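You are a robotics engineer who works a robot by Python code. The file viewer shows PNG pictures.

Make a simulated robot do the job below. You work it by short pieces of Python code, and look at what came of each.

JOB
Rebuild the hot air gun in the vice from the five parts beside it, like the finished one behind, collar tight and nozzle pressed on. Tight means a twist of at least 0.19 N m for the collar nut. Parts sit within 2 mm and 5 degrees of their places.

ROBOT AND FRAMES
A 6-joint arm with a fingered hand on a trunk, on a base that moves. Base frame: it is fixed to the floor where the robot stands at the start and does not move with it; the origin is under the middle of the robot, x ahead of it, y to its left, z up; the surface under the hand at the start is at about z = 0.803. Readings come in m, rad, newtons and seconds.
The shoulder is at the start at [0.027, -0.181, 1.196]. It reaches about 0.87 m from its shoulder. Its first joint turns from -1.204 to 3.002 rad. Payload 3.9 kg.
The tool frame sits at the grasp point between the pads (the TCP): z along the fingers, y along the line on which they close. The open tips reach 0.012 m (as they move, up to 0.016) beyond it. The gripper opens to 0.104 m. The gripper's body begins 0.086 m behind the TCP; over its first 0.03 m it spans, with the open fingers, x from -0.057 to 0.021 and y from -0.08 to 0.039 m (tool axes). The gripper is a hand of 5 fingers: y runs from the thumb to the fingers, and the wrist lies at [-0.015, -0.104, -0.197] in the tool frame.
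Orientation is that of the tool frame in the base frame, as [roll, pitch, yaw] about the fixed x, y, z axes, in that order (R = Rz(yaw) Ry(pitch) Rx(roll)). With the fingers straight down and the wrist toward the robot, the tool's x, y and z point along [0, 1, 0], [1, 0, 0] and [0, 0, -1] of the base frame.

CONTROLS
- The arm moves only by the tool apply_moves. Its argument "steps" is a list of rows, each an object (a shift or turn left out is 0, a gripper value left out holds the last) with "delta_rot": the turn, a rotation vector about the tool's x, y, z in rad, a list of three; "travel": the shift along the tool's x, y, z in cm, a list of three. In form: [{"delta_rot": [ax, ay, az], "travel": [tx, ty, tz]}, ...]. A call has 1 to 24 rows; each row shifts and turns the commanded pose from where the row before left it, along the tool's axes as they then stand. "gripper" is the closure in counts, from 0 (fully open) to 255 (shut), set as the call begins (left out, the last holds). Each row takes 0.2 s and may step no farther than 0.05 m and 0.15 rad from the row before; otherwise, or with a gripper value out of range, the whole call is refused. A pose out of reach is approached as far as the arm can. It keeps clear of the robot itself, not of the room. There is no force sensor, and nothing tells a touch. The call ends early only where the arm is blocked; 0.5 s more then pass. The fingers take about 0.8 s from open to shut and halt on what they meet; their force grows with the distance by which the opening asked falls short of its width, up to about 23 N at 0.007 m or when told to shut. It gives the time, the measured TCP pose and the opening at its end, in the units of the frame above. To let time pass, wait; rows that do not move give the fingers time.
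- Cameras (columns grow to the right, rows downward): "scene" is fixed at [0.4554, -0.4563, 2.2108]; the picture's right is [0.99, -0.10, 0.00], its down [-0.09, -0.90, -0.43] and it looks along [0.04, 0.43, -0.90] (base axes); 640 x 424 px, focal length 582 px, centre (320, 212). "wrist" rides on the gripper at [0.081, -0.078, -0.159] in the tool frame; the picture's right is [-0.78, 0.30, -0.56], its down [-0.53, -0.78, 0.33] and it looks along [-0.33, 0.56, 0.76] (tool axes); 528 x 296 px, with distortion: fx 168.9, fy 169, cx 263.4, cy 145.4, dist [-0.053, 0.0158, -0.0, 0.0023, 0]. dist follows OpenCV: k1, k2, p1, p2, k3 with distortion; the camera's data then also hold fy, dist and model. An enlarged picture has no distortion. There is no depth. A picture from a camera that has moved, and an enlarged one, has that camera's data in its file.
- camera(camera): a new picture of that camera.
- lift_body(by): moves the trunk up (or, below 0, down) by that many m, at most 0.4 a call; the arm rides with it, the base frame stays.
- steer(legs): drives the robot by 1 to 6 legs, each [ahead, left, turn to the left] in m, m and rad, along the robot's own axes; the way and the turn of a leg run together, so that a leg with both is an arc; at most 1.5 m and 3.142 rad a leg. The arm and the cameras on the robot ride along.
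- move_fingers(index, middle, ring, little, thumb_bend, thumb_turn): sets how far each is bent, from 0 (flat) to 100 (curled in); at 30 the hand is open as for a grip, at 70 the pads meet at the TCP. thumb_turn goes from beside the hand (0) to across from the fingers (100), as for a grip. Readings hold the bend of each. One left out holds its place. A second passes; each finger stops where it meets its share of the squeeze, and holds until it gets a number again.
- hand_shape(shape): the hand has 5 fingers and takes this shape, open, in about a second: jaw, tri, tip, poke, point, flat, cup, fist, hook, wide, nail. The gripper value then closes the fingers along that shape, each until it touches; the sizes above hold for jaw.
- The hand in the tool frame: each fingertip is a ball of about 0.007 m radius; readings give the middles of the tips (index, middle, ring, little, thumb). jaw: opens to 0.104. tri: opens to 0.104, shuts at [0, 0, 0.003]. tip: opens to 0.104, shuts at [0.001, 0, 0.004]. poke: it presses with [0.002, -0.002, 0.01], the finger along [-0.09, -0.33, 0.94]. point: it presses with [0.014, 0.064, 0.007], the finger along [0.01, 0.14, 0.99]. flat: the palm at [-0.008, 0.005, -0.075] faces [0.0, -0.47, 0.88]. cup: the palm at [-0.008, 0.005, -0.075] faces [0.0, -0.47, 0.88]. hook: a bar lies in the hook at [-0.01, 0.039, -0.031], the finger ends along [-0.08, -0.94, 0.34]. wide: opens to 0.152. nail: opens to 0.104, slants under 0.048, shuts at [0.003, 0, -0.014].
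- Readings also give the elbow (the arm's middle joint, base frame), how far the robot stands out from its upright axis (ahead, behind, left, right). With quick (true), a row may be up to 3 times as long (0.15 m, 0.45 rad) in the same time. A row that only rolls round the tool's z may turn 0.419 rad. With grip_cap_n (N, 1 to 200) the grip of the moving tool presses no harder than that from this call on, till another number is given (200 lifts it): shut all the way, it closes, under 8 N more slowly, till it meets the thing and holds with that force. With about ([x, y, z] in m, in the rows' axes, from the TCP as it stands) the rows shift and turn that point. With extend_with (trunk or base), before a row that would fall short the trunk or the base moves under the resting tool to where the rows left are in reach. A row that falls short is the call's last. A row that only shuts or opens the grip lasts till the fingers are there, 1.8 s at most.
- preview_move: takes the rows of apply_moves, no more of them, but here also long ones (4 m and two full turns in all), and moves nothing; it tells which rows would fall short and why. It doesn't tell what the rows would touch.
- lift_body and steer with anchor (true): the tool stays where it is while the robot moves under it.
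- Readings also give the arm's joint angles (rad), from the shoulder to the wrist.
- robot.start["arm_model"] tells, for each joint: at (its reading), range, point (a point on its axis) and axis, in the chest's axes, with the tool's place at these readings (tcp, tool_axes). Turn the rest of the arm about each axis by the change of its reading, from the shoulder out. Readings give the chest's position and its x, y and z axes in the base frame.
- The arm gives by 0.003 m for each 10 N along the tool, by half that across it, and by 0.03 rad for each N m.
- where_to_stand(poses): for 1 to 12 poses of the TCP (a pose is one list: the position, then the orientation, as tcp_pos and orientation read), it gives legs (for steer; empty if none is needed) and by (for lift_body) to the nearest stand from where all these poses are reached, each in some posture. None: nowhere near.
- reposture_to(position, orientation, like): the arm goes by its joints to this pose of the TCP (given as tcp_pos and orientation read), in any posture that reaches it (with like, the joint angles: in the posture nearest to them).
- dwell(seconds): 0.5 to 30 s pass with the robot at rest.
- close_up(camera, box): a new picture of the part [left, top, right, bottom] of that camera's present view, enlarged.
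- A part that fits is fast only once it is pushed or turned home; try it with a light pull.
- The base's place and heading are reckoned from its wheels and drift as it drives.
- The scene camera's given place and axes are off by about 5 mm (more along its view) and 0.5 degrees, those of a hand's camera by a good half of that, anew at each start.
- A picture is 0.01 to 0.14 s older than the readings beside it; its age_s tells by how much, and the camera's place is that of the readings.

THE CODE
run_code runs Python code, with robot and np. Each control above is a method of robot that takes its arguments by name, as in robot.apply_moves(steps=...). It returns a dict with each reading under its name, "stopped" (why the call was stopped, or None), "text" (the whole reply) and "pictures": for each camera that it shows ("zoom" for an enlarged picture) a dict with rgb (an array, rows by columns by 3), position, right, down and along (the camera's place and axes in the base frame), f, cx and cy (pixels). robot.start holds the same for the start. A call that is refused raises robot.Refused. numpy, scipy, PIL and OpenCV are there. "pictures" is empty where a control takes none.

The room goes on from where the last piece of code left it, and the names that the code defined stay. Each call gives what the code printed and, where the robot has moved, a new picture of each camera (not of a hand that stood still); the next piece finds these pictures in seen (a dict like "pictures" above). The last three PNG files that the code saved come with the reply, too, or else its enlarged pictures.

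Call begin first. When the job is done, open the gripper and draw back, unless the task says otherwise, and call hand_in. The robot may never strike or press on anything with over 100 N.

Request:
begin()

```text
The code runs in /workdir/runs/start0.
time: 0.0
tcp_pos: [0.4733, -0.3334, 1.0647]
orientation: [3.139, -0.001, 1.575]
opening: 0.1037
shape: jaw
bend: [30.0, 30.0, 30.0, 30.0, 30.0, 97.0]
fingertips: [[0.0063, 0.058, 0.0029], [-0.0115, 0.0585, 0.0034], [-0.0284, 0.059, 0.0008], [-0.0434, 0.0572, -0.0192], [-0.0002, -0.0591, 0.0012]]
joint angles: [0.675, 0.651, 0.0, 2.199, 0.74, -2.023, 0.405]
elbow: [0.2017, -0.3829, 0.9985]
trunk travel left (down, up): [-0.302, 0.155]
robot x, y, heading: [0.0021, -0.0026, 0.003]
stands out: [0.549, 0.284, 0.284, 0.461]
chest position: [-0.0106, -0.0032, 1.199]
chest axes: [[0.9979, 0.0002, -0.0655], [0.0, 1.0, 0.0031], [0.0655, -0.0031, 0.9978]]
at 0 s; pictures: scene, wrist
```

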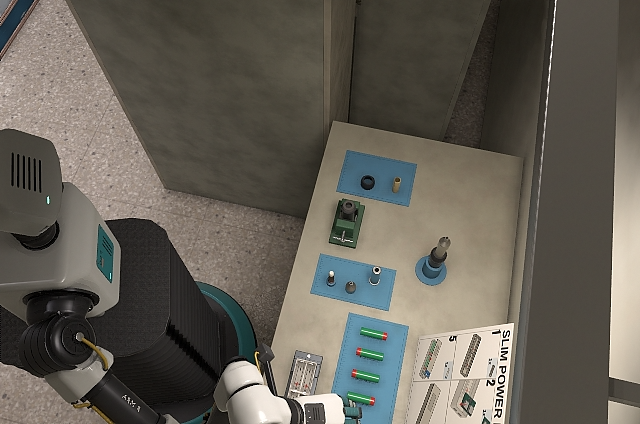

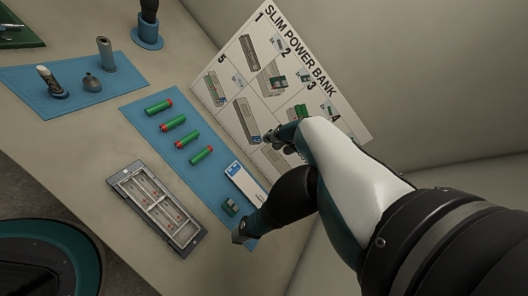

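```python
from PIL import Image
import json
print(robot.start.keys())
print(robot.start['arm_model'])
def save(p,name):
    Image.fromarray(np.asarray(p['rgb']).astype(np.uint8)).save(name)
for i,b in enumerate([[320,140,426,210+0],[310,185,416,255],[305,240,411,310]]):
    r=robot.close_up(camera='scene',box=b)
    p=r['pictures']['zoom']
    print({k:v for k,v in p.items() if k!='rgb'}, p['rgb'].shape)
    save(p,f'z{i}.png')
```

```text
dict_keys(['stopped', 'text', 'time', 'tcp_pos', 'orientation', 'opening', 'shape', 'bend', 'fingertips', 'joint angles', 'elbow', 'trunk travel left (down, up)', 'robot x, y, heading', 'stands out', 'chest position', 'chest axes', 'pictures', 'arm_model'])
{'at': [0.67579, 0.65171, 0.0, 2.19946, 0.74019, -2.02249, 0.40527], 'range': [[-1.15192, 2.96706], [-0.40143, 2.56563], [0.0, 0.0], [0.03491, 2.51327], [-2.86234, 2.86234], [-2.00713, 2.00713], [-3.00197, 3.00197]], 'point': [[0.0384, -0.1078, 0.0013], [0.0384, -0.1775, 0.0016], [0.0879, -0.2379, -0.0598], [0.2265, -0.3789, -0.1842], [0.285, -0.3587, -0.1037], [0.3731, -0.3413, 0.0918], [0.4091, -0.3414, 0.0502]], 'axis': [[-0.0002, -1.0, 0.0031], [-0.7794, -0.0018, -0.6265], [0.0, 0.0, 0.0], [-0.3802, -0.7935, 0.4752], [0.3376, 0.3593, 0.87], [0.3001, -0.9171, 0.2623], [0.6554, -0.0016, -0.7553]], 'slides': [False, False, False, False, False, False, False], 'tcp': [0.4908, -0.3268, -0.0979], 'tool_axes': [[-0.0026, 1.0, -0.0043], [0.9976, 0.0029, 0.0689], [0.0689, -0.0041, -0.9976]]}
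{'position': array([ 0.4554, -0.4563,  2.2108]), 'right': array([ 0.9945, -0.1049,  0.    ]), 'down': array([-0.0948, -0.8988, -0.4279]), 'along': array([ 0.0449,  0.4255, -0.9038]), 'f': 3516.8, 'cx': 0.0, 'cy': 435.4, 'age_s': 0.038} (424, 640, 3)
{'position': array([ 0.4554, -0.4563,  2.2108]), 'right': array([ 0.9945, -0.1049,  0.    ]), 'down': array([-0.0948, -0.8988, -0.4279]), 'along': array([ 0.0449,  0.4255, -0.9038]), 'f': 3516.8, 'cx': 60.4, 'cy': 163.7, 'age_s': 0.038} (424, 640, 3)
{'position': array([ 0.4554, -0.4563,  2.2108]), 'right': array([ 0.9945, -0.1049,  0.    ]), 'down': array([-0.0948, -0.8988, -0.4279]), 'along': array([ 0.0449,  0.4255, -0.9038]), 'f': 3516.8, 'cx': 90.6, 'cy': -168.4, 'age_s': 0.038} (424, 640, 3)
at 0 s; pictures: z0.png, z1.png, z2.png
```

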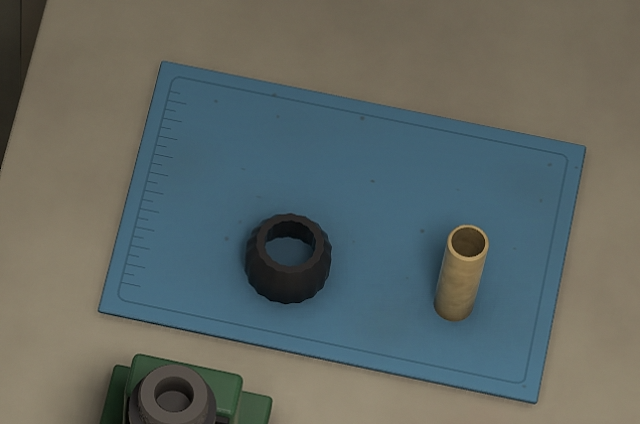

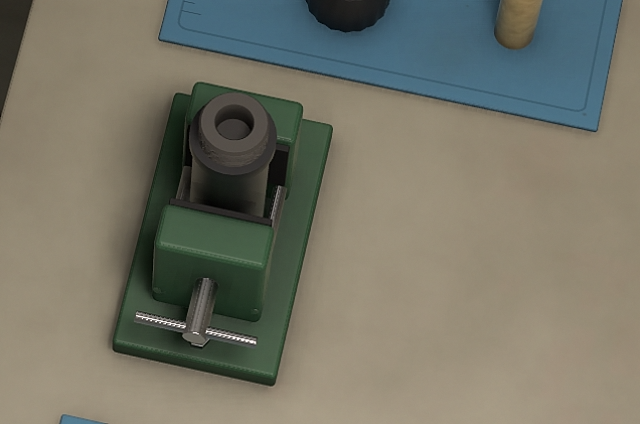

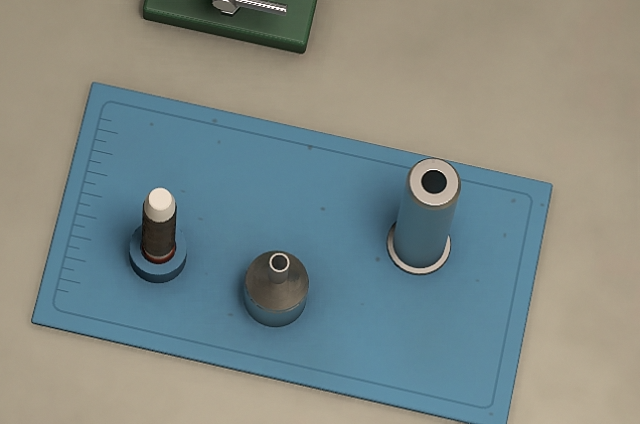

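```python
for i,b in enumerate([[385,225,491,295],[270,110,540,290],[260,290,460,424]]):
    r=robot.close_up(camera='scene',box=b)
    p=r['pictures']['zoom']
    print({k:v for k,v in p.items() if k!='rgb'}, p['rgb'].shape)
    save(p,f'z{i}.png')
print(robot.start['pictures']['wrist'].keys())
print({k:v for k,v in robot.start['pictures']['wrist'].items() if k!='rgb'})
print({k:v for k,v in robot.start['pictures']['scene'].items() if k!='rgb'})
```

```text
{'position': array([ 0.4554, -0.4563,  2.2108]), 'right': array([ 0.9945, -0.1049,  0.    ]), 'down': array([-0.0948, -0.8988, -0.4279]), 'along': array([ 0.0449,  0.4255, -0.9038]), 'f': 3516.8, 'cx': -392.5, 'cy': -77.8, 'age_s': 0.038} (424, 640, 3)
{'position': array([ 0.4554, -0.4563,  2.2108]), 'right': array([ 0.9945, -0.1049,  0.    ]), 'down': array([-0.0948, -0.8988, -0.4279]), 'along': array([ 0.0449,  0.4255, -0.9038]), 'f': 1372.0, 'cx': 119.8, 'cy': 240.3, 'age_s': 0.038} (424, 640, 3)
{'position': array([ 0.4554, -0.4563,  2.2108]), 'right': array([ 0.9945, -0.1049,  0.    ]), 'down': array([-0.0948, -0.8988, -0.4279]), 'along': array([ 0.0449,  0.4255, -0.9038]), 'f': 1843.0, 'cx': 193.4, 'cy': -246.8, 'age_s': 0.038} (424, 640, 3)
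dict_keys(['position', 'right', 'down', 'along', 'f', 'cx', 'cy', 'fy', 'dist', 'model', 'age_s', 'rgb'])
{'position': array([ 0.3947, -0.2532,  1.2238]), 'right': array([ 0.2979, -0.7763,  0.5557]), 'down': array([-0.7749, -0.5365, -0.3341]), 'along': array([ 0.5575, -0.3311, -0.7613]), 'f': 168.9, 'cx': 263.4, 'cy': 145.4, 'fy': 169.0, 'dist': array([-0.053 ,  0.0158, -0.    ,  0.0023,  0.    ]), 'model': 'radial', 'age_s': 0.019}
{'position': array([ 0.4554, -0.4563,  2.2108]), 'right': array([ 0.9945, -0.1049,  0.    ]), 'down': array([-0.0948, -0.8988, -0.4279]), 'along': array([ 0.0449,  0.4255, -0.9038]), 'f': 582.5, 'cx': 320.0, 'cy': 212.0, 'age_s': 0.038}
at 0 s; pictures: z0.png, z1.png, z2.png
```

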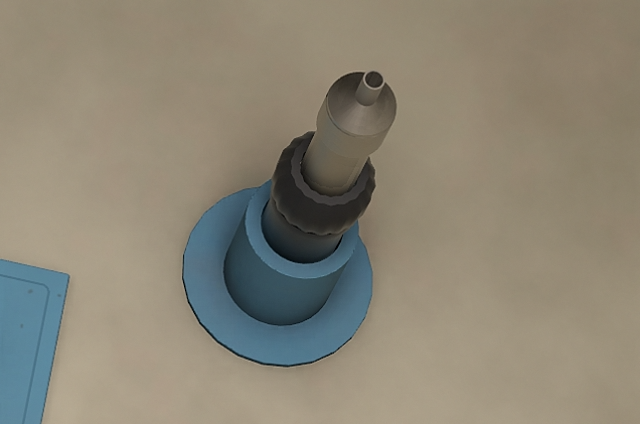

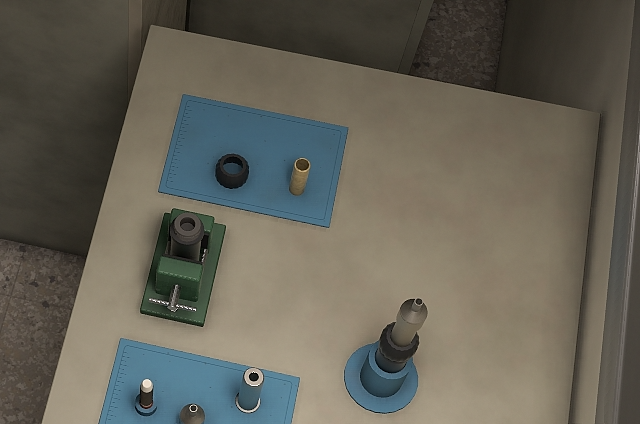

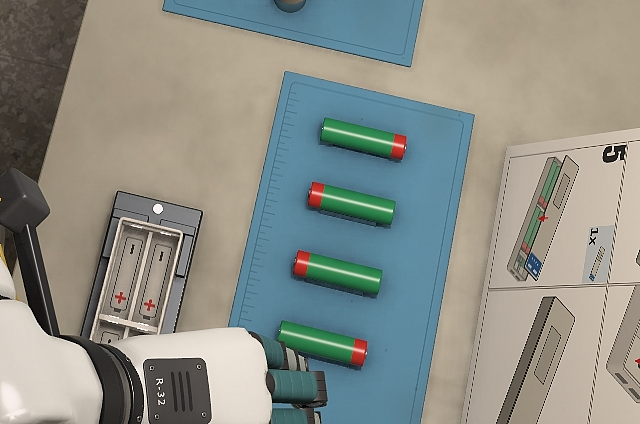

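```python
import cv2
from scipy.spatial.transform import Rotation as Rot
np.set_printoptions(precision=4,suppress=True,linewidth=160)
SC={k:v for k,v in robot.start['pictures']['scene'].items() if k!='rgb'}
def ray(c,u,v):
    if 'dist' in c and c.get('dist') is not None:
        K=np.array([[c['f'],0,c['cx']],[0,c.get('fy',c['f']),c['cy']],[0,0,1]])
        x,y=cv2.undistortPointsIter(np.array([[[u,v]]],float),K,np.array(c['dist'],float),None,None,(3,50,1e-9))[0,0]
    else:
        x=(u-c['cx'])/c['f']; y=(v-c['cy'])/c['f']
    d=x*np.array(c['right'])+y*np.array(c['down'])+np.array(c['along'])
    return np.array(c['position']),d/np.linalg.norm(d)
def onz(c,u,v,z):
    o,d=ray(c,u,v); return o+d*(z-o[2])/d[2]
def proj(c,P):
    P=np.atleast_2d(P)-np.array(c['position'])
    X=np.stack([P@np.array(c['right']),P@np.array(c['down']),P@np.array(c['along'])],1)
    if 'dist' in c and c.get('dist') is not None:
        K=np.array([[c['f'],0,c['cx']],[0,c.get('fy',c['f']),c['cy']],[0,0,1]])
        return cv2.projectPoints(X,np.zeros(3),np.zeros(3),K,np.array(c['dist'],float))[0][:,0]
    return np.stack([c['cx']+c['f']*X[:,0]/X[:,2],c['cy']+c['f']*X[:,1]/X[:,2]],1)
def zc(cx,cy,f=3516.8):
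    c=dict(SC); c.update(f=f,cx=cx,cy=cy); return c
def height(c,base,u,v):
    o,d=ray(c,u,v); t=np.dot(base[:2]-o[:2],d[:2])/np.dot(d[:2],d[:2]); return o+t*d
c0=zc(0,435.4);c1=zc(60.4,163.7);c2=zc(90.6,-168.4);c3=zc(-392.5,-77.8)
for n,c,b,t in [('collar',c0,(287,265),(290,243)),('mica',c0,(453,303),(467,241)),('heater',c2,(158,256),(161,198)),('nozzle',c2,(275,298),(279,262)),('barrel',c2,(419,245),(434,181)),('model',c3,(277,277),(373,79))]:
    B=onz(c,*b,0.805); print(n,B,height(c,B,*t))
for z in [0.88,0.9,0.92,0.94]: print(onz(c1,233,120,z))
for uv in [(113,349),(274,385),(333,125),(176,94)]: print(onz(c1,*uv,0.81))
for uv in [(333,121),(523,157),(270,360)]: print(onz(SC,*uv,0.803))
```

```text
collar [0.6634 0.2768 0.805 ] [0.6632 0.2768 0.8258]
mica [0.735  0.2497 0.805 ] [0.7344 0.25   0.8631]
heater [0.5327 0.0072 0.805 ] [0.5326 0.0072 0.8777]
nozzle [ 0.579  -0.0161  0.805 ] [ 0.5784 -0.0159  0.8519]
barrel [0.642  0.0005 0.805 ] [0.6413 0.0008 0.8838]
model [0.7889 0.0111 0.805 ] [0.7876 0.0121 1.0187]
[0.5959 0.1829 0.88  ]
[0.5938 0.1732 0.9   ]
[0.5917 0.1636 0.92  ]
[0.5896 0.154  0.94  ]
[0.5382 0.1131 0.81  ]
[0.6049 0.0894 0.81  ]
[0.6471 0.2094 0.81  ]
[0.5797 0.2319 0.81  ]
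[0.5932 0.4917 0.803 ]
[1.1083 0.3163 0.803 ]
[ 0.3656 -0.1697  0.803 ]
at 0 s; pictures: none, as the robot has not moved
```

```python
from scipy.optimize import least_squares
AM=robot.start['arm_model']
q0=np.array(AM['at']); RNG=np.array(AM['range']); PT=np.array(AM['point']); AX=np.array(AM['axis'])
def fk_chest(q,pts=False):
    R=np.eye(3); t=np.zeros(3); P=[]
    for i in range(7):
        P.append(R@PT[i]+t)
        if np.linalg.norm(AX[i])<0.5: continue
        Ri=Rot.from_rotvec(AX[i]/np.linalg.norm(AX[i])*(q[i]-q0[i])).as_matrix()
        t=t+R@(PT[i]-Ri@PT[i]); R=R@Ri
    out=(R@np.array(AM['tcp'])+t, R@np.array(AM['tool_axes']).T)
    return out+(np.array(P),) if pts else out
last=robot.start
def chest(r=None):
    r=r or last
    return np.array(r['chest position']),np.array(r['chest axes']).T
def fk(q,ch=None):
    cp,cR=ch or chest(); p,R=fk_chest(q); return cp+cR@p,cR@R
def pose(r=None):
    r=r or last
    return np.array(r['tcp_pos']),Rot.from_euler('xyz',r['orientation']).as_matrix()
print(fk(np.array(last['joint angles'])),pose())
IDX=[0,1,3,4,5,6]
def ik(p,R,qi=None,ch=None):
    qi=np.array(last['joint angles'] if qi is None else qi,float)
    lo=RNG[IDX,0];hi=RNG[IDX,1]
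    def res(x):
        q=np.zeros(7);q[IDX]=x
        pp,RR=fk(q,ch)
        return np.r_[pp-p,0.3*Rot.from_matrix(RR@R.T).as_rotvec()]
    s=least_squares(res,np.clip(qi[IDX],lo+1e-3,hi-1e-3),bounds=(lo,hi),max_nfev=60)
    q=np.zeros(7);q[IDX]=s.x
    return q,np.linalg.norm(s.fun)
RD=np.array([[0,1,0],[1,0,0],[0,0,-1.]]).T
def Rz(a): return Rot.from_euler('z',a,degrees=True).as_matrix()
def Rx(a): return Rot.from_euler('x',a,degrees=True).as_matrix()
def Ry(a): return Rot.from_euler('y',a,degrees=True).as_matrix()
def ori(yaw,tilt=0,pitch=0): return Rz(yaw)@RD@Ry(tilt)@Rx(pitch)
for tilt in [0,30,60]:
    print('tilt',tilt,ori(0,tilt)[:,2], 'up in tool',ori(0,tilt).T@[0,0,1])
    for yaw in range(-60,181,20):
        q,e=ik(np.array([0.592,0.165,0.92]),ori(yaw,tilt))
        print(yaw,q,round(e,4))
print(last['tcp_pos'],last['orientation'],last['fingertips'])
```

```text
(array([ 0.4727, -0.3295,  1.0676]), array([[-0.003 ,  1.    ,  0.0019],
       [ 1.    ,  0.003 , -0.0007],
       [-0.0007,  0.0019, -0.9999]])) (array([ 0.4733, -0.3334,  1.0647]), array([[-0.0042,  1.    ,  0.0026],
       [ 1.    ,  0.0042,  0.001 ],
       [ 0.001 ,  0.0026, -1.    ]]))
tilt 0 [ 0.  0. -1.] up in tool [ 0.  0. -1.]
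-60 [ 1.4755 -0.4014  0.      0.0349 -0.3177 -1.3759  1.4535] 0.2098
-40 [ 1.4693 -0.4014  0.      0.0349 -0.2784 -1.2015  1.1091] 0.1993
-20 [ 1.4705 -0.4014  0.      0.0349 -0.1649 -1.0595  0.7333] 0.1832
0 [ 1.4783 -0.4014  0.      0.0349  0.0127 -0.9711  0.322 ] 0.1614
20 [ 1.4891 -0.4014  0.      0.0349  0.2157 -0.9485 -0.0989] 0.1342
40 [ 1.186  -0.4014  0.      0.6319  0.2664 -1.2815 -0.4283] 0.1077
60 [ 1.5138 -0.4014  0.      0.0349  0.534  -1.0894 -0.8393] 0.0719
80 [ 1.5255 -0.4014  0.      0.0349  0.6225 -1.2205 -1.1482] 0.0443
100 [ 1.4949 -0.4014  0.      0.1124  0.6488 -1.4068 -1.4084] 0.0345
120 [ 1.4492 -0.4014  0.      0.2154  0.642  -1.6099 -1.6535] 0.0512
140 [ 1.4463 -0.4014  0.      0.2334  0.6187 -1.7696 -1.9299] 0.0794
160 [ 1.4529 -0.4014  0.      0.2276  0.5573 -1.9019 -2.2344] 0.1098
180 [ 1.4638 -0.4014  0.      0.2046  0.4496 -1.9932 -2.5781] 0.1397
tilt 30 [ 0.     0.5   -0.866] up in tool [ 0.5    0.    -0.866]
-60 [ 1.391  -0.4014  0.      0.0349 -0.3897 -0.9401  1.6389] 0.2175
-40 [ 0.8889 -0.4014  0.      1.0182 -0.1656 -1.1978  0.9539] 0.1873
-20 [ 0.8266 -0.4014  0.      1.1486  0.0423 -1.2254  0.593 ] 0.1463
0 [ 0.8429 -0.4014  0.      1.1496  0.214  -1.2857  0.3048] 0.1034
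20 [ 0.9138 -0.4014  0.      1.0595  0.358  -1.3629  0.0513] 0.0622
40 [ 1.0439 -0.4014  0.      0.86    0.4863 -1.4312 -0.2009] 0.0254
60 [ 1.361  -0.3881  0.      0.2999  0.6722 -1.373  -0.5574] 0.0046
80 [ 1.3737 -0.397   0.      0.3055  0.6944 -1.5484 -0.7919] 0.046
100 [ 1.3945 -0.4014  0.      0.2902  0.6923 -1.7181 -1.0414] 0.0855
120 [ 1.4129 -0.4014  0.      0.2731  0.6556 -1.8794 -1.3132] 0.1239
140 [ 1.4337 -0.4014  0.      0.2425  0.5697 -2.0071 -1.626 ] 0.1609
160 [ 1.4893 -0.4014  0.      0.1179  0.4181 -2.0071 -2.0232] 0.1965
180 [ 1.5031 -0.4014  0.      0.069   0.2101 -2.0071 -2.4467] 0.2261
tilt 60 [ 0.     0.866 -0.5  ] up in tool [ 0.866  0.    -0.5  ]
-60 [ 0.3654 -0.4014  0.      1.0296 -2.0793 -0.1293  3.002 ] 0.1602
-40 [ 0.4841 -0.4014  0.      1.4075  0.2502 -0.7452  0.7219] 0.1592
-20 [ 0.527  -0.4014  0.      1.4237  0.4231 -0.9336  0.5134] 0.101
0 [ 0.608  -0.4014  0.      1.3728  0.5416 -1.119   0.3619] 0.0456
20 [ 0.7372 -0.3861  0.      1.2291  0.6714 -1.2908  0.2082] 0.0
40 [ 1.1445 -0.2776  0.      0.5319  1.0061 -1.3595 -0.1768] 0.0
60 [ 1.2659 -0.2817  0.      0.3518  1.0349 -1.5287 -0.369 ] 0.0528
80 [ 1.2946 -0.314   0.      0.3492  0.9864 -1.7331 -0.497 ] 0.1055
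100 [ 1.3231 -0.3688  0.      0.3407  0.894  -1.933  -0.6625] 0.1529
120 [ 1.4073 -0.4014  0.      0.1889  0.7681 -2.0071 -0.9529] 0.196
140 [ 1.4788 -0.4014  0.      0.0349  0.5778 -2.0071 -1.3345] 0.2441
160 [ 1.4545 -0.4014  0.      0.0349  0.2664 -2.0071 -1.7843] 0.2866
180 [ 1.1405 -0.4014  0.      0.4253 -0.9057 -2.0071  3.002 ] 0.3771
[0.4733, -0.3334, 1.0647] [3.139, -0.001, 1.575] [[0.0063, 0.058, 0.0029], [-0.0115, 0.0585, 0.0034], [-0.0284, 0.059, 0.0008], [-0.0434, 0.0572, -0.0192], [-0.0002, -0.0591, 0.0012]]
at 0 s; pictures: none, as the robot has not moved
```

```python
import time
def ikbest(p,R,ch=None,seeds=None):
    best=None
    for s in seeds or [[0.7,0.5,0,1.5,0.5,-1.7,0.3],[1.2,1.2,0,1.2,1.2,-1.5,0.],[0.5,0.1,0,1.3,0.,-1.5,0]]:
        q,e=ik(p,R,s,ch)
        if best is None or e<best[1]: best=(q,e)
        if e<1e-4: break
    return best
t0=time.time()
for tilt in [0,30]:
  for z in [0.85,0.95]:
    print('tilt',tilt,'z',z)
    for x in [0.45,0.55,0.65]:
        for y in [-0.45,-0.3,-0.15,0]:
            s=''
            for yaw in range(-60,141,20):
                q,e=ikbest(np.array([x,y,z]),ori(yaw,tilt),seeds=[[0.7,0.5,0,1.5,0.5,-1.7,0.3]])
                s+='#' if e<1e-3 else '.'
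            print(x,y,s,end=' | ')
        print()
print(time.time()-t0)
def eul(R): return Rot.from_matrix(R).as_euler('xyz').tolist()
r=robot.where_to_stand(poses=[[0.592,0.165,0.93]+eul(ori(y)) for y in [-20,20,60]])
print(r['text'])
```

```text
tilt 0 z 0.85
0.45 -0.45 ########... | 0.45 -0.3 ########... | 0.45 -0.15 ...#####... | 0.45 0 ........... | 
0.55 -0.45 #######.... | 0.55 -0.3 ########... | 0.55 -0.15 .#######... | 0.55 0 ......##### | 
0.65 -0.45 #####...... | 0.65 -0.3 #######.... | 0.65 -0.15 ########... | 0.65 0 ....####... | 
tilt 0 z 0.95
0.45 -0.45 ##...###... | 0.45 -0.3 ########... | 0.45 -0.15 ........... | 0.45 0 ........... | 
0.55 -0.45 ########... | 0.55 -0.3 #######.... | 0.55 -0.15 ..#####.... | 0.55 0 ......#.... | 
0.65 -0.45 #####...... | 0.65 -0.3 #######.... | 0.65 -0.15 ########... | 0.65 0 .....###... | 
tilt 30 z 0.85
0.45 -0.45 #..###..... | 0.45 -0.3 #######.... | 0.45 -0.15 ..#####.... | 0.45 0 ....###.... | 
0.55 -0.45 #####...... | 0.55 -0.3 ######..... | 0.55 -0.15 .######.... | 0.55 0 ....####... | 
0.65 -0.45 ###........ | 0.65 -0.3 #####...... | 0.65 -0.15 #####...... | 0.65 0 ...###..... | 
tilt 30 z 0.95
0.45 -0.45 ....##..... | 0.45 -0.3 ##.###..... | 0.45 -0.15 ..####..... | 0.45 0 ........... | 
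0.55 -0.45 #####...... | 0.55 -0.3 ######..... | 0.55 -0.15 .#####..... | 0.55 0 ....###.... | 
0.65 -0.45 ###........ | 0.65 -0.3 #####...... | 0.65 -0.15 ######..... | 0.65 0 ...###..... | 
19.956469297409058
legs: [[0.0, 0.0, 0.524]]
by: 0.0
at 0 s; pictures: scene, wrist
```

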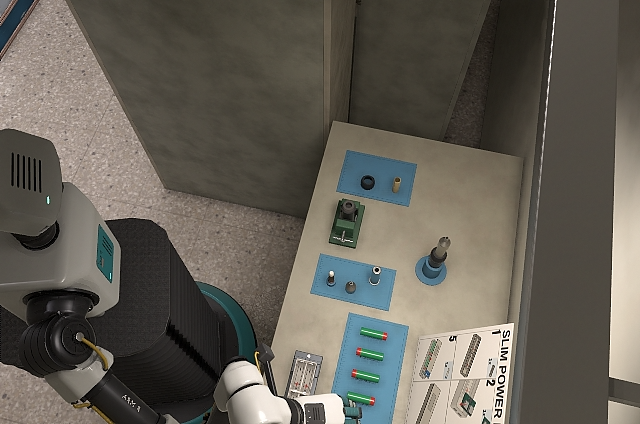

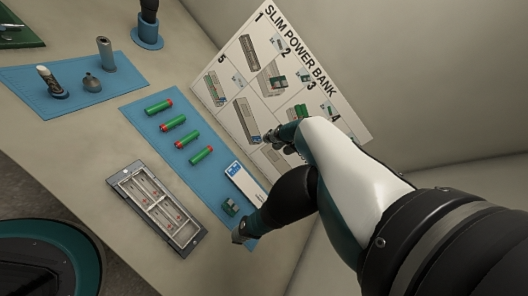

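```python
# faster IK with analytic jacobian
AXn=np.array([a/np.linalg.norm(a) if np.linalg.norm(a)>0.5 else a for a in AX])
def rodr(a,t):
    K=np.array([[0,-a[2],a[1]],[a[2],0,-a[0]],[-a[1],a[0],0]]); return np.eye(3)+np.sin(t)*K+(1-np.cos(t))*K@K
TA=np.array(AM['tool_axes']).T; u_,s_,v_=np.linalg.svd(TA); TA=u_@v_
def fkJ(q):
    R=np.eye(3);t=np.zeros(3);P=[];A=[]
    for i in IDX:
        P.append(R@PT[i]+t);A.append(R@AXn[i])
        Ri=rodr(AXn[i],q[i]-q0[i]); t=t+R@(PT[i]-Ri@PT[i]); R=R@Ri
    p=R@np.array(AM['tcp'])+t;P=np.array(P);A=np.array(A)
    return p,R@TA,np.vstack([np.cross(A,p-P).T,0.3*A.T]),P
def ik(p,R,qi=None,ch=None):
    cp,cR=ch or chest(); p=cR.T@(p-cp); R=cR.T@R
    q=np.array(last['joint angles'] if qi is None else qi,float)
    for it in range(40):
        pp,RR,J,_=fkJ(q)
        e=np.r_[p-pp,0.3*cv2.Rodrigues(R@RR.T)[0].ravel()]
        if np.linalg.norm(e)<2e-4: break
        dq=J.T@np.linalg.solve(J@J.T+1e-4*np.eye(6),e); dq*=min(1,0.5/np.abs(dq).max())
        q[IDX]=np.clip(q[IDX]+dq,RNG[IDX,0],RNG[IDX,1])
    return q,np.linalg.norm(e)
cp0,cR0=chest(robot.start)
P={'vice':[0.592,0.165,0.93],'viceH':[0.592,0.165,1.07],'mica':[0.735,0.25,0.85],'collar':[0.663,0.277,0.82],'heater':[0.533,0.007,0.86],'nozzle':[0.579,-0.016,0.82],'barrel':[0.642,0,0.87]}
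print('yaw from -40 to 140 step 10 (world)')
for dz in [0,0.08]:
 for hd in [30,36,42]:
    ch=(Rz(hd)@cp0+[0,0,dz],Rz(hd)@cR0)
    print('heading',hd,dz)
    for n,p in P.items():
        o=''
        for tilt in [0,30]:
            s=''
            for yaw in range(-40,141,10):
                q,e=ik(np.array(p),ori(yaw,tilt),[0.7,0.5,0,1.5,0.5,-1.7,0.3],ch)
                s+='#' if e<1e-3 else '.'
            o+=s+'  '
        print('  %-7s'%n,o)
```

```text
yaw from -40 to 140 step 10 (world)
heading 30 0
  vice    ################...  .#############.....  
  viceH   ###########........  .###########.......  
  mica    ...................  #######............  
  collar  ....########.......  #########..........  
  heater  #################..  ##############.....  
  nozzle  #################..  ##############.#...  
  barrel  #################..  #############......  
heading 36 0
  vice    ################...  ###############....  
  viceH   .#######...........  ############.......  
  mica    ....######.........  ########...........  
  collar  ..###########......  ##########.........  
  heater  ##################.  ###############....  
  nozzle  ##################.  ###############....  
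  barrel  #################..  ##############.....  
heading 42 0
  vice    #################..  ##############.....  
  viceH   ...................  #############......  
  mica    ...########........  ########...........  
  collar  .#############.....  ##########.........  
  heater  #########....######  ####......#####....  
  nozzle  ###################  ###############....  
  barrel  ##################.  ##############.....  
heading 30 0.08
  vice    ###################  #############......  
  viceH   ###############....  .#############.....  
  mica    ...................  ...................  
  collar  ...................  #######............  
  heater  ##################.  ###############....  
  nozzle  ###################  ##############.....  
  barrel  ##################.  ############.......  
heading 36 0.08
  vice    ###################  ##############.....  
  viceH   ###############....  #############......  
  mica    ...................  .#####.............  
  collar  ....#######........  ########...........  
  heater  ###################  ###############....  
  nozzle  ###################  ##############.....  
  barrel  ###################  ############.......  
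heading 42 0.08
  vice    ##################.  ###############....  
  viceH   .##############....  ##############.....  
  mica    .....####..........  #######............  
  collar  ...#########.......  #########..........  
  heater  ###################  ################...  
  nozzle  ###################  ###############....  
  barrel  ###################  #############......
at 0 s; pictures: none, as the robot has not moved
```

```python
for uv in [(165,188),(305,217)]: print(onz(SC,*uv,0.0))
for sh in [(0.04,0.03),(0.04,0.07)]:
 for dz in [0,0.06]:
  for hd in [33]:
    ch=(Rz(hd)@cp0+[sh[0],sh[1],dz],Rz(hd)@cR0)
    print('heading',hd,dz,sh)
    for n,p in P.items():
        o=''
        for tilt in [0,30]:
            s=''
            for yaw in range(-40,141,10):
                q,e=ik(np.array(p),ori(yaw,tilt),[0.7,0.5,0,1.5,0.5,-1.7,0.3],ch)
                s+='#' if e<1e-3 else '.'
            o+=s+'  '
        q,e=ik(np.array(p),ori(30,0),[0.7,0.5,0,1.5,0.5,-1.7,0.3],ch)
        print('  %-7s'%n,o,q.round(2),(ch[0]+ch[1]@fkJ(q)[3][2]).round(2))
```

```text
[-0.083   0.7673  0.    ]
[0.5004 0.5681 0.    ]
heading 33 0 (0.04, 0.03)
  vice    ###############....  .#############.....   [ 0.56 -0.18  0.    1.91 -0.21 -1.75 -0.02] [0.28 0.04 0.93]
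  viceH   ..###..............  .###########.......   [ 0.9  -0.17  0.    1.9  -0.23 -2.01 -0.04] [0.35 0.08 1.  ]
  mica    .############......  #########..........   [ 0.91 -0.07  0.    0.96 -0.11 -1.17  0.1 ] [0.37 0.06 1.  ]
  collar  ###############....  ###########........   [ 0.72 -0.21  0.    1.17 -0.26 -1.2   0.14] [0.31 0.07 0.96]
  heater  ##################.  ###############....   [-0.03  0.42  0.    2.34  0.28 -1.57  0.33] [ 0.24 -0.22  0.89]
  nozzle  ##################.  ###############....   [-0.05  0.57  0.    2.15  0.38 -1.34  0.36] [ 0.26 -0.26  0.92]
  barrel  #################..  ##############.....   [ 0.23  0.56  0.    2.01  0.46 -1.48  0.27] [ 0.32 -0.21  0.93]
heading 33 0.06 (0.04, 0.03)
  vice    #################..  ###############....   [ 0.45 -0.17  0.    1.85 -0.19 -1.58 -0.  ] [0.26 0.02 0.97]
  viceH   #########..........  .############......   [ 0.75 -0.18  0.    1.93 -0.23 -1.96 -0.04] [0.32 0.07 1.02]
  mica    ...#########.......  ########...........   [ 0.89 -0.07  0.    0.8  -0.12 -0.98  0.12] [0.37 0.06 1.06]
  collar  .#############.....  ##########.........   [ 0.7  -0.2   0.    1.02 -0.27 -1.02  0.18] [0.31 0.07 1.01]
  heater  ##################.  ###############....   [-0.1   0.33  0.    2.21  0.2  -1.39  0.25] [ 0.2  -0.21  0.94]
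  nozzle  ###################  ###############....   [-0.08  0.45  0.    2.01  0.31 -1.19  0.25] [ 0.23 -0.23  0.96]
  barrel  ##################.  ##############.....   [ 0.17  0.48  0.    1.9   0.39 -1.33  0.2 ] [ 0.3  -0.2   0.97]
heading 33 0 (0.04, 0.07)
  vice    ###############....  #############......   [ 0.51 -0.05  0.    2.01 -0.08 -1.81  0.01] [0.29 0.04 0.91]
  viceH   ...................  ###..#######.......   [ 0.88 -0.05  0.    2.01 -0.1  -2.01 -0.01] [0.37 0.09 0.99]
  mica    ##############.....  ##########.........   [ 0.83 -0.01  0.    1.12 -0.04 -1.24  0.06] [0.37 0.07 0.98]
  collar  ################...  ############.......   [ 0.65 -0.15  0.    1.32 -0.2  -1.27  0.09] [0.31 0.09 0.94]
  heater  #########....######  ####.....######....   [-0.27  0.88  0.    2.39  0.44 -1.28  0.68] [ 0.27 -0.3   0.99]
  nozzle  ##################.  #####.#########....   [-0.23  0.87  0.    2.17  0.5  -1.12  0.57] [ 0.27 -0.3   0.99]
  barrel  #################..  ##############.....   [ 0.09  0.8   0.    2.04  0.62 -1.32  0.39] [ 0.32 -0.24  0.97]
heading 33 0.06 (0.04, 0.07)
  vice    ################...  ##############.....   [ 0.39 -0.05  0.    1.95 -0.08 -1.63  0.02] [0.26 0.02 0.95]
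  viceH   .######............  #############......   [ 0.71 -0.05  0.    2.03 -0.09 -2.01  0.  ] [0.34 0.07 1.01]
  mica    .############......  #########..........   [ 0.8  -0.01  0.    0.98 -0.05 -1.07  0.07] [0.36 0.07 1.03]
  collar  ###############....  ###########........   [ 0.61 -0.14  0.    1.18 -0.2  -1.09  0.12] [0.3  0.08 0.99]
  heater  ###################  ###############....   [-0.25  0.61  0.    2.25  0.32 -1.23  0.45] [ 0.22 -0.26  0.99]
  nozzle  ###################  ###############....   [-0.2   0.65  0.    2.03  0.41 -1.07  0.37] [ 0.24 -0.26  1.  ]
  barrel  ##################.  ##############.....   [ 0.06  0.66  0.    1.93  0.52 -1.22  0.29] [ 0.3  -0.22  1.  ]
at 0 s; pictures: none, as the robot has not moved
```

```python
def upd(r):
    global last
    last=r
    if r.get('stopped'): print('STOPPED',r['stopped'])
    return r
def show(r=None):
    r=r or last
    print({k:r[k] for k in ['time','tcp_pos','orientation','opening','bend','joint angles']})
upd(robot.lift_body(by=0.08)); print(last['text'])
upd(robot.steer(legs=[[0.038,0.052,0],[0,0,0.573]])); print(last['text'])
```

```text
time: 1.6
tcp_pos: [0.4731, -0.3354, 1.1433]
orientation: [3.135, -0.004, 1.573]
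opening: 0.1037
shape: jaw
bend: [30.0, 30.0, 30.0, 30.0, 30.0, 97.0]
fingertips: [[0.0063, 0.058, 0.0029], [-0.0115, 0.0585, 0.0034], [-0.0284, 0.059, 0.0008], [-0.0434, 0.0572, -0.0192], [-0.0002, -0.0591, 0.0012]]
joint angles: [0.646, 0.595, 0.0, 2.149, 0.672, -2.018, 0.346]
elbow: [0.198, -0.3682, 1.0769]
trunk travel left (down, up): [-0.382, 0.075]
robot x, y, heading: [0.0021, -0.0026, 0.003]
stands out: [0.549, 0.284, 0.284, 0.444]
chest position: [-0.0237, -0.0039, 1.2796]
chest axes: [[0.9999, 0.0001, -0.0169], [0.0, 1.0, 0.0032], [0.0169, -0.0032, 0.9999]]
time: 4.0
tcp_pos: [0.616, 0.0271, 1.1436]
orientation: [3.135, -0.002, 2.143]
opening: 0.1036
shape: jaw
bend: [30.0, 30.0, 30.0, 30.0, 30.0, 97.0]
fingertips: [[0.0063, 0.058, 0.0029], [-0.0115, 0.0585, 0.0034], [-0.0284, 0.059, 0.0008], [-0.0434, 0.0572, -0.0192], [-0.0002, -0.0591, 0.0012]]
joint angles: [0.649, 0.597, 0.0, 2.15, 0.677, -2.023, 0.349]
elbow: [0.4062, -0.1484, 1.0778]
trunk travel left (down, up): [-0.383, 0.075]
robot x, y, heading: [0.034, 0.0537, 0.573]
stands out: [0.549, 0.315, 0.284, 0.444]
chest position: [0.0214, 0.0356, 1.2787]
chest axes: [[0.8415, 0.5399, -0.0175], [-0.5399, 0.8417, 0.0029], [0.0163, 0.007, 0.9998]]
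at 4 s; pictures: scene, wrist
```

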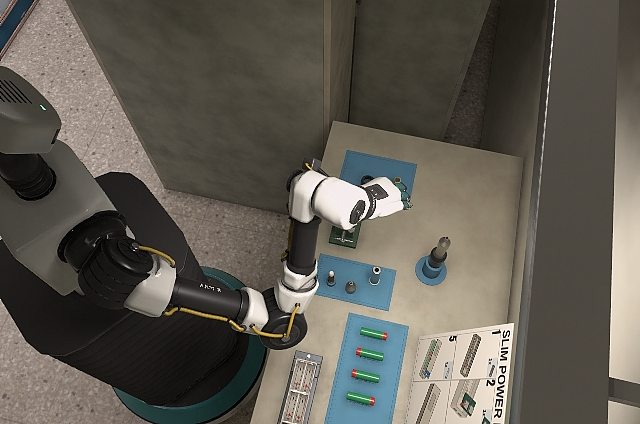

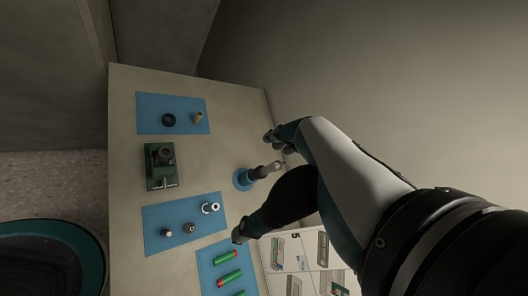

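```python
import pickle
def rows_to(p0,R0,p1,R1,step=0.04,astep=0.12,nmin=1):
    rv=Rot.from_matrix(R0.T@R1).as_rotvec()
    n=int(max(nmin,np.ceil(np.linalg.norm(p1-p0)/step),np.ceil(np.linalg.norm(rv)/astep)))
    rows=[];R=R0.copy()
    for i in range(n):
        rows.append({'delta_rot':(rv/n).tolist(),'travel':(100*R.T@(p1-p0)/n).tolist()})
        R=R@Rot.from_rotvec(rv/n).as_matrix()
    return rows
def check(p1,R1,p0=None,R0=None,verbose=True):
    if p0 is None: p0,R0=pose()
    q=np.array(last['joint angles']); rv=Rot.from_matrix(R0.T@R1).as_rotvec(); worst=0
    for s in np.linspace(0,1,9)[1:]:
        q,e=ik(p0+(p1-p0)*s,R0@Rot.from_rotvec(rv*s).as_matrix(),q); worst=max(worst,e)
    cp,cR=chest()
    if verbose: print('ik',q.round(2),'err',round(worst,4),round(e,4),'elbow',(cp+cR@fkJ(q)[3][2]).round(3))
    return worst
def send(rows,**kw):
    for i in range(0,len(rows),24):
        r=upd(robot.apply_moves(steps=rows[i:i+24],**kw))
        if r.get('stopped'): break
    return r
def err(p1,R1):
    p,R=pose(); return (1000*(p-p1)).round(1),np.degrees(Rot.from_matrix(R@R1.T).as_rotvec()).round(2)
def goto(p1,R1=None,step=0.035,astep=0.12,fix=0,quiet=False,**kw):
    p1=np.array(p1,float); p0,R0=pose()
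    if R1 is None: R1=R0
    r=send(rows_to(p0,R0,p1,R1,step,astep),**kw)
    for k in range(fix):
        e,a=err(p1,R1)
        if r.get('stopped') or (np.linalg.norm(e)<0.35 and np.linalg.norm(a)<0.2): break
        p0,R0=pose(); r=send(rows_to(p0,R0,p1,R1,step,astep))
    if not quiet: print('at',pose()[0],'err',*err(p1,R1))
    return r
SHOTS={}
def zoomat(cam,P,half=None,name=None,mag=6):
    c=robot.camera(camera=cam)['pictures'][cam]
    u,v=proj(c,np.array(P,float))[0]; H,W=c['rgb'].shape[:2]
    w=W/mag;h=H/mag
    l=min(max(u-w/2,0),W-w);t=min(max(v-h/2,0),H-h)
    r=robot.close_up(camera=cam,box=[int(round(l)),int(round(t)),int(round(l+w)),int(round(t+h))])
    z=dict(r['pictures']['zoom']); z['tcp']=pose()
    if name: SHOTS[name]=z
    return z
def sheet(zs,name,cols=2,scale=1):
    ims=[np.asarray(z['rgb'] if isinstance(z,dict) else z).astype(np.uint8) for z in zs]
    if scale!=1: ims=[cv2.resize(i,None,fx=scale,fy=scale,interpolation=cv2.INTER_CUBIC) for i in ims]
    h=max(i.shape[0] for i in ims);w=max(i.shape[1] for i in ims)
    S=np.zeros((h*int(np.ceil(len(ims)/cols)),w*min(cols,len(ims)),3),np.uint8)
    for k,i in enumerate(ims): S[(k//cols)*h:(k//cols)*h+i.shape[0],(k%cols)*w:(k%cols)*w+i.shape[1]]=i
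    Image.fromarray(S).save(name)
check(np.array([0.59,0.02,0.97]),ori(30))
goto([0.59,0.02,0.97],ori(30)); show()
send([{'travel':[0,0,0]}]); show()
```

```text
ik [ 0.13  0.53  0.    2.17  0.43 -1.58  0.33] err 0.0 0.0 elbow [ 0.293 -0.2    0.999]
at [0.5911 0.0193 0.9707] err [ 1.1 -0.7  0.7] [-0.02  0.49  0.21]
{'time': 5.7, 'tcp_pos': [0.5911, 0.0193, 0.9707], 'orientation': [-3.134, -0.004, 2.098], 'opening': 0.1036, 'bend': [30.0, 30.0, 30.0, 30.0, 30.0, 97.0], 'joint angles': [0.145, 0.525, 0.0, 2.169, 0.428, -1.599, 0.321]}
{'time': 6.8, 'tcp_pos': [0.59, 0.021, 0.9722], 'orientation': [-3.134, -0.002, 2.098], 'opening': 0.1036, 'bend': [30.0, 30.0, 30.0, 30.0, 30.0, 97.0], 'joint angles': [0.154, 0.517, 0.0, 2.171, 0.422, -1.609, 0.316]}
at 7 s; pictures: scene, wrist
```

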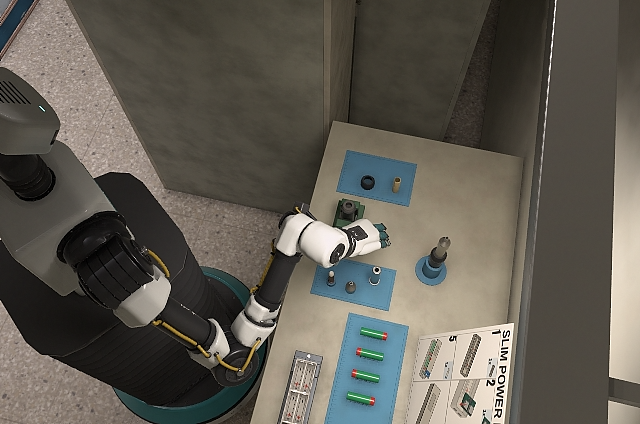

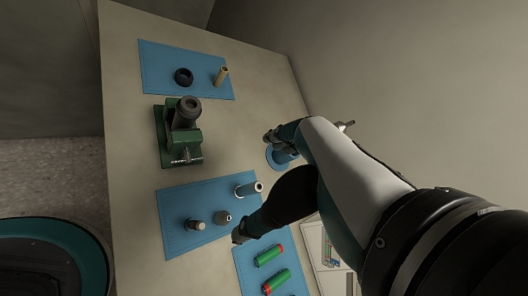

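```python
for i in range(3):
    send([{'travel':[0,0,0]}]); show(); print(last['chest position'])
upd(robot.dwell(seconds=1)); show(); print(last['chest position'])
A={'vice':[0.592,0.165,0.90],'mica':[0.735,0.25,0.83],'collar':[0.663,0.277,0.815],'heater':[0.533,0.007,0.84],'nozzle':[0.579,-0.016,0.825],'barrel':[0.642,0,0.845]}
zs=[zoomat('wrist',p,name='a_'+n) for n,p in A.items()]
print({k:v for k,v in zs[0].items() if k!='rgb'},zs[0]['rgb'].shape)
sheet(zs,'s.png')
```

```text
{'time': 7.0, 'tcp_pos': [0.59, 0.0211, 0.9722], 'orientation': [-3.134, -0.002, 2.098], 'opening': 0.1036, 'bend': [30.0, 30.0, 30.0, 30.0, 30.0, 97.0], 'joint angles': [0.154, 0.517, 0.0, 2.171, 0.422, -1.609, 0.316]}
[0.0188, 0.0361, 1.2789]
{'time': 7.3, 'tcp_pos': [0.59, 0.021, 0.9721], 'orientation': [-3.134, -0.002, 2.098], 'opening': 0.1036, 'bend': [30.0, 30.0, 30.0, 30.0, 30.0, 97.0], 'joint angles': [0.152, 0.517, 0.0, 2.171, 0.422, -1.609, 0.316]}
[0.0188, 0.0361, 1.2789]
{'time': 7.6, 'tcp_pos': [0.59, 0.021, 0.972], 'orientation': [-3.134, -0.002, 2.098], 'opening': 0.1036, 'bend': [30.0, 30.0, 30.0, 30.0, 30.0, 97.0], 'joint angles': [0.152, 0.517, 0.0, 2.171, 0.422, -1.609, 0.316]}
[0.0188, 0.0361, 1.2789]
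{'time': 8.6, 'tcp_pos': [0.59, 0.0209, 0.9721], 'orientation': [-3.134, -0.002, 2.098], 'opening': 0.1036, 'bend': [30.0, 30.0, 30.0, 30.0, 30.0, 97.0], 'joint angles': [0.152, 0.517, 0.0, 2.171, 0.422, -1.609, 0.316]}
[0.0188, 0.0361, 1.2789]
{'position': array([0.4837, 0.0511, 1.1336]), 'right': array([ 0.6498, -0.521 ,  0.5535]), 'down': array([-0.4036, -0.8535, -0.3296]), 'along': array([ 0.6441, -0.0092, -0.7648]), 'f': 963.4, 'cx': 730.5, 'cy': 399.7, 'age_s': 0.026, 'tcp': (array([0.59  , 0.0209, 0.9721]), array([[-0.5031,  0.8642, -0.0076],
       [ 0.8642,  0.5031, -0.0021],
       [ 0.002 , -0.0076, -1.    ]]))} (296, 528, 3)
at 9 s; pictures: scene, wrist, s.png
```

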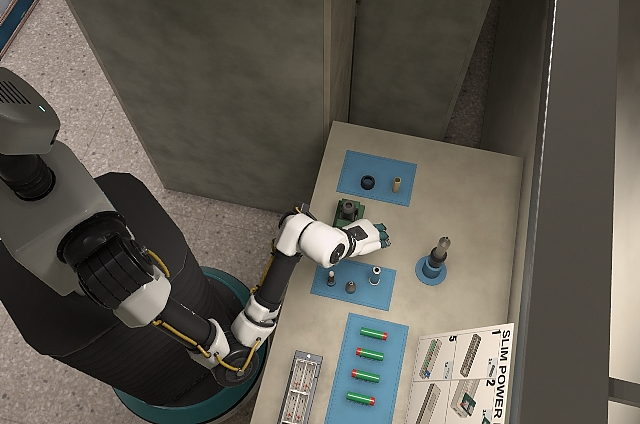

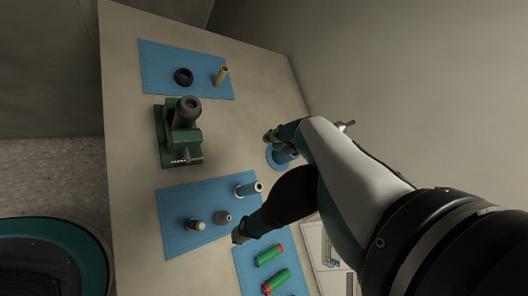

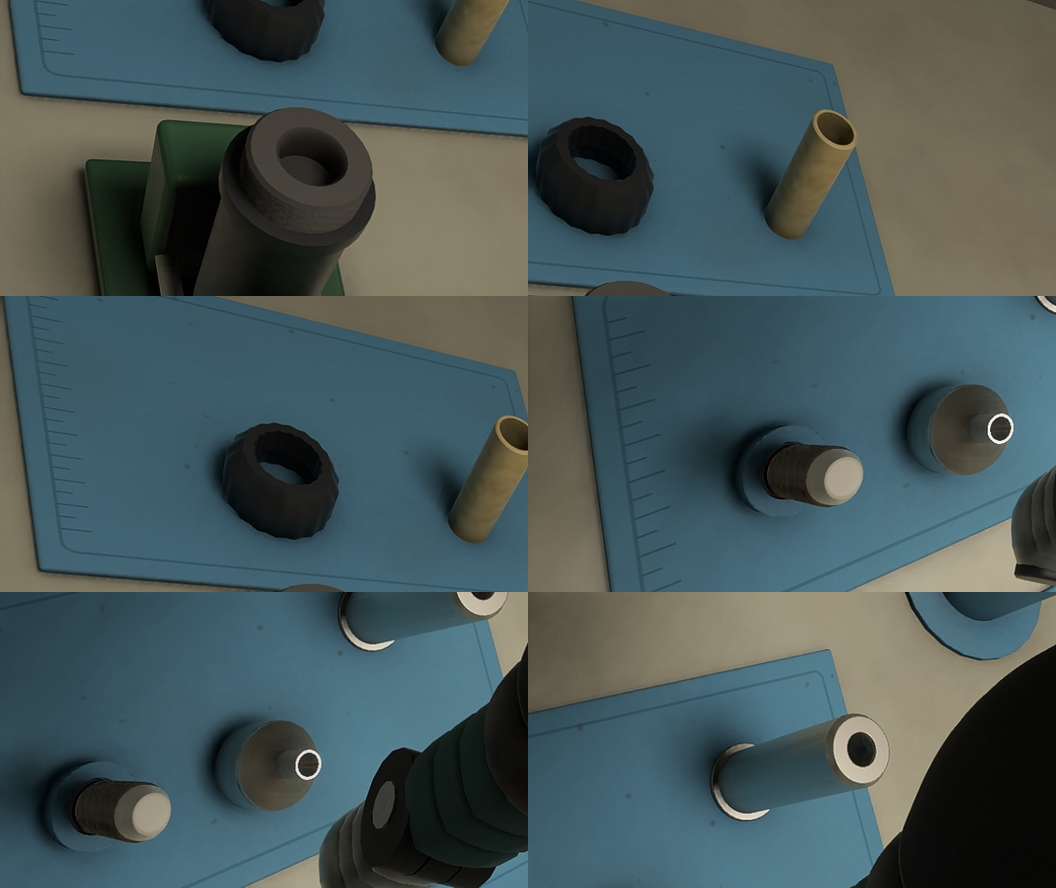

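```python
import datetime; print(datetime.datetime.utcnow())
def settle(): send([{'travel':[0,0,0]}]*2)
def zoom_with(c,cam,P,mag=6):
    P=np.array(P,float)
    X=P-c['position']; X=np.array([X@c['right'],X@c['down'],X@c['along']])
    if X[2]<0.03: return None
    u,v=proj(c,P)[0]; H,W=c['rgb'].shape[:2]
    if not(15<u<W-15 and 12<v<H-12): return None
    w=W/mag;h=H/mag
    l=min(max(u-w/2,0),W-w);t=min(max(v-h/2,0),H-h)
    r=robot.close_up(camera=cam,box=[int(round(l)),int(round(t)),int(round(l+w)),int(round(t+h))])
    z=dict(r['pictures']['zoom']); z['tcp']=pose(); return z
A={'vice':[0.592,0.165,0.905],'mica':[0.735,0.25,0.835],'collar':[0.663,0.277,0.815],'heater':[0.533,0.007,0.845],'nozzle':[0.579,-0.016,0.83],'barrel':[0.642,0,0.85]}
def survey(tag,names=None,mag=6):
    c=robot.camera(camera='wrist')['pictures']['wrist']; c=dict(c); c['tcp']=pose(); SHOTS[tag+'_full']=c
    zs=[]
    for n in names or A:
        z=zoom_with(c,'wrist',A[n],mag)
        if z is not None: SHOTS[tag+'_'+n]=z; zs.append(z)
    return zs
views={'b':([0.60,0.08,0.98],ori(-25)),'c':([0.62,0.08,0.98],ori(85)),'d':([0.58,0.03,0.99],ori(30,0,-35))}
for k,(p,R) in views.items():
    if check(np.array(p),R)<0.003:
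        goto(p,R); settle(); zs=survey(k); sheet(zs,f's{k}.png')
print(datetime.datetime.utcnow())
```

```text
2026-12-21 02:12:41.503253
ik [ 0.45 -0.11  0.    1.78 -0.66 -1.78  0.75] err 0.0 0.0 elbow [0.267 0.028 0.994]
at [0.6    0.0798 0.9802] err [ 0.  -0.2  0.2] [ 0.25 -0.01  0.15]
ik [ 0.49  0.52  0.    1.77  1.03 -1.71 -0.61] err 0.0002 0.0002 elbow [ 0.369 -0.145  1.037]
at [0.6207 0.0805 0.9808] err [0.7 0.5 0.8] [-0.18 -0.39  0.04]
ik [-0.33  0.56  0.    2.26 -0.08 -0.7   0.64] err 0.0002 0.0 elbow [ 0.189 -0.276  1.005]
at [0.5818 0.0326 0.9893] err [ 1.8  2.6 -0.7] [-0.26 -0.13 -0.25]
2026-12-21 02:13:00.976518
at 20 s; pictures: scene, wrist, sb.png, sc.png, sd.png
```

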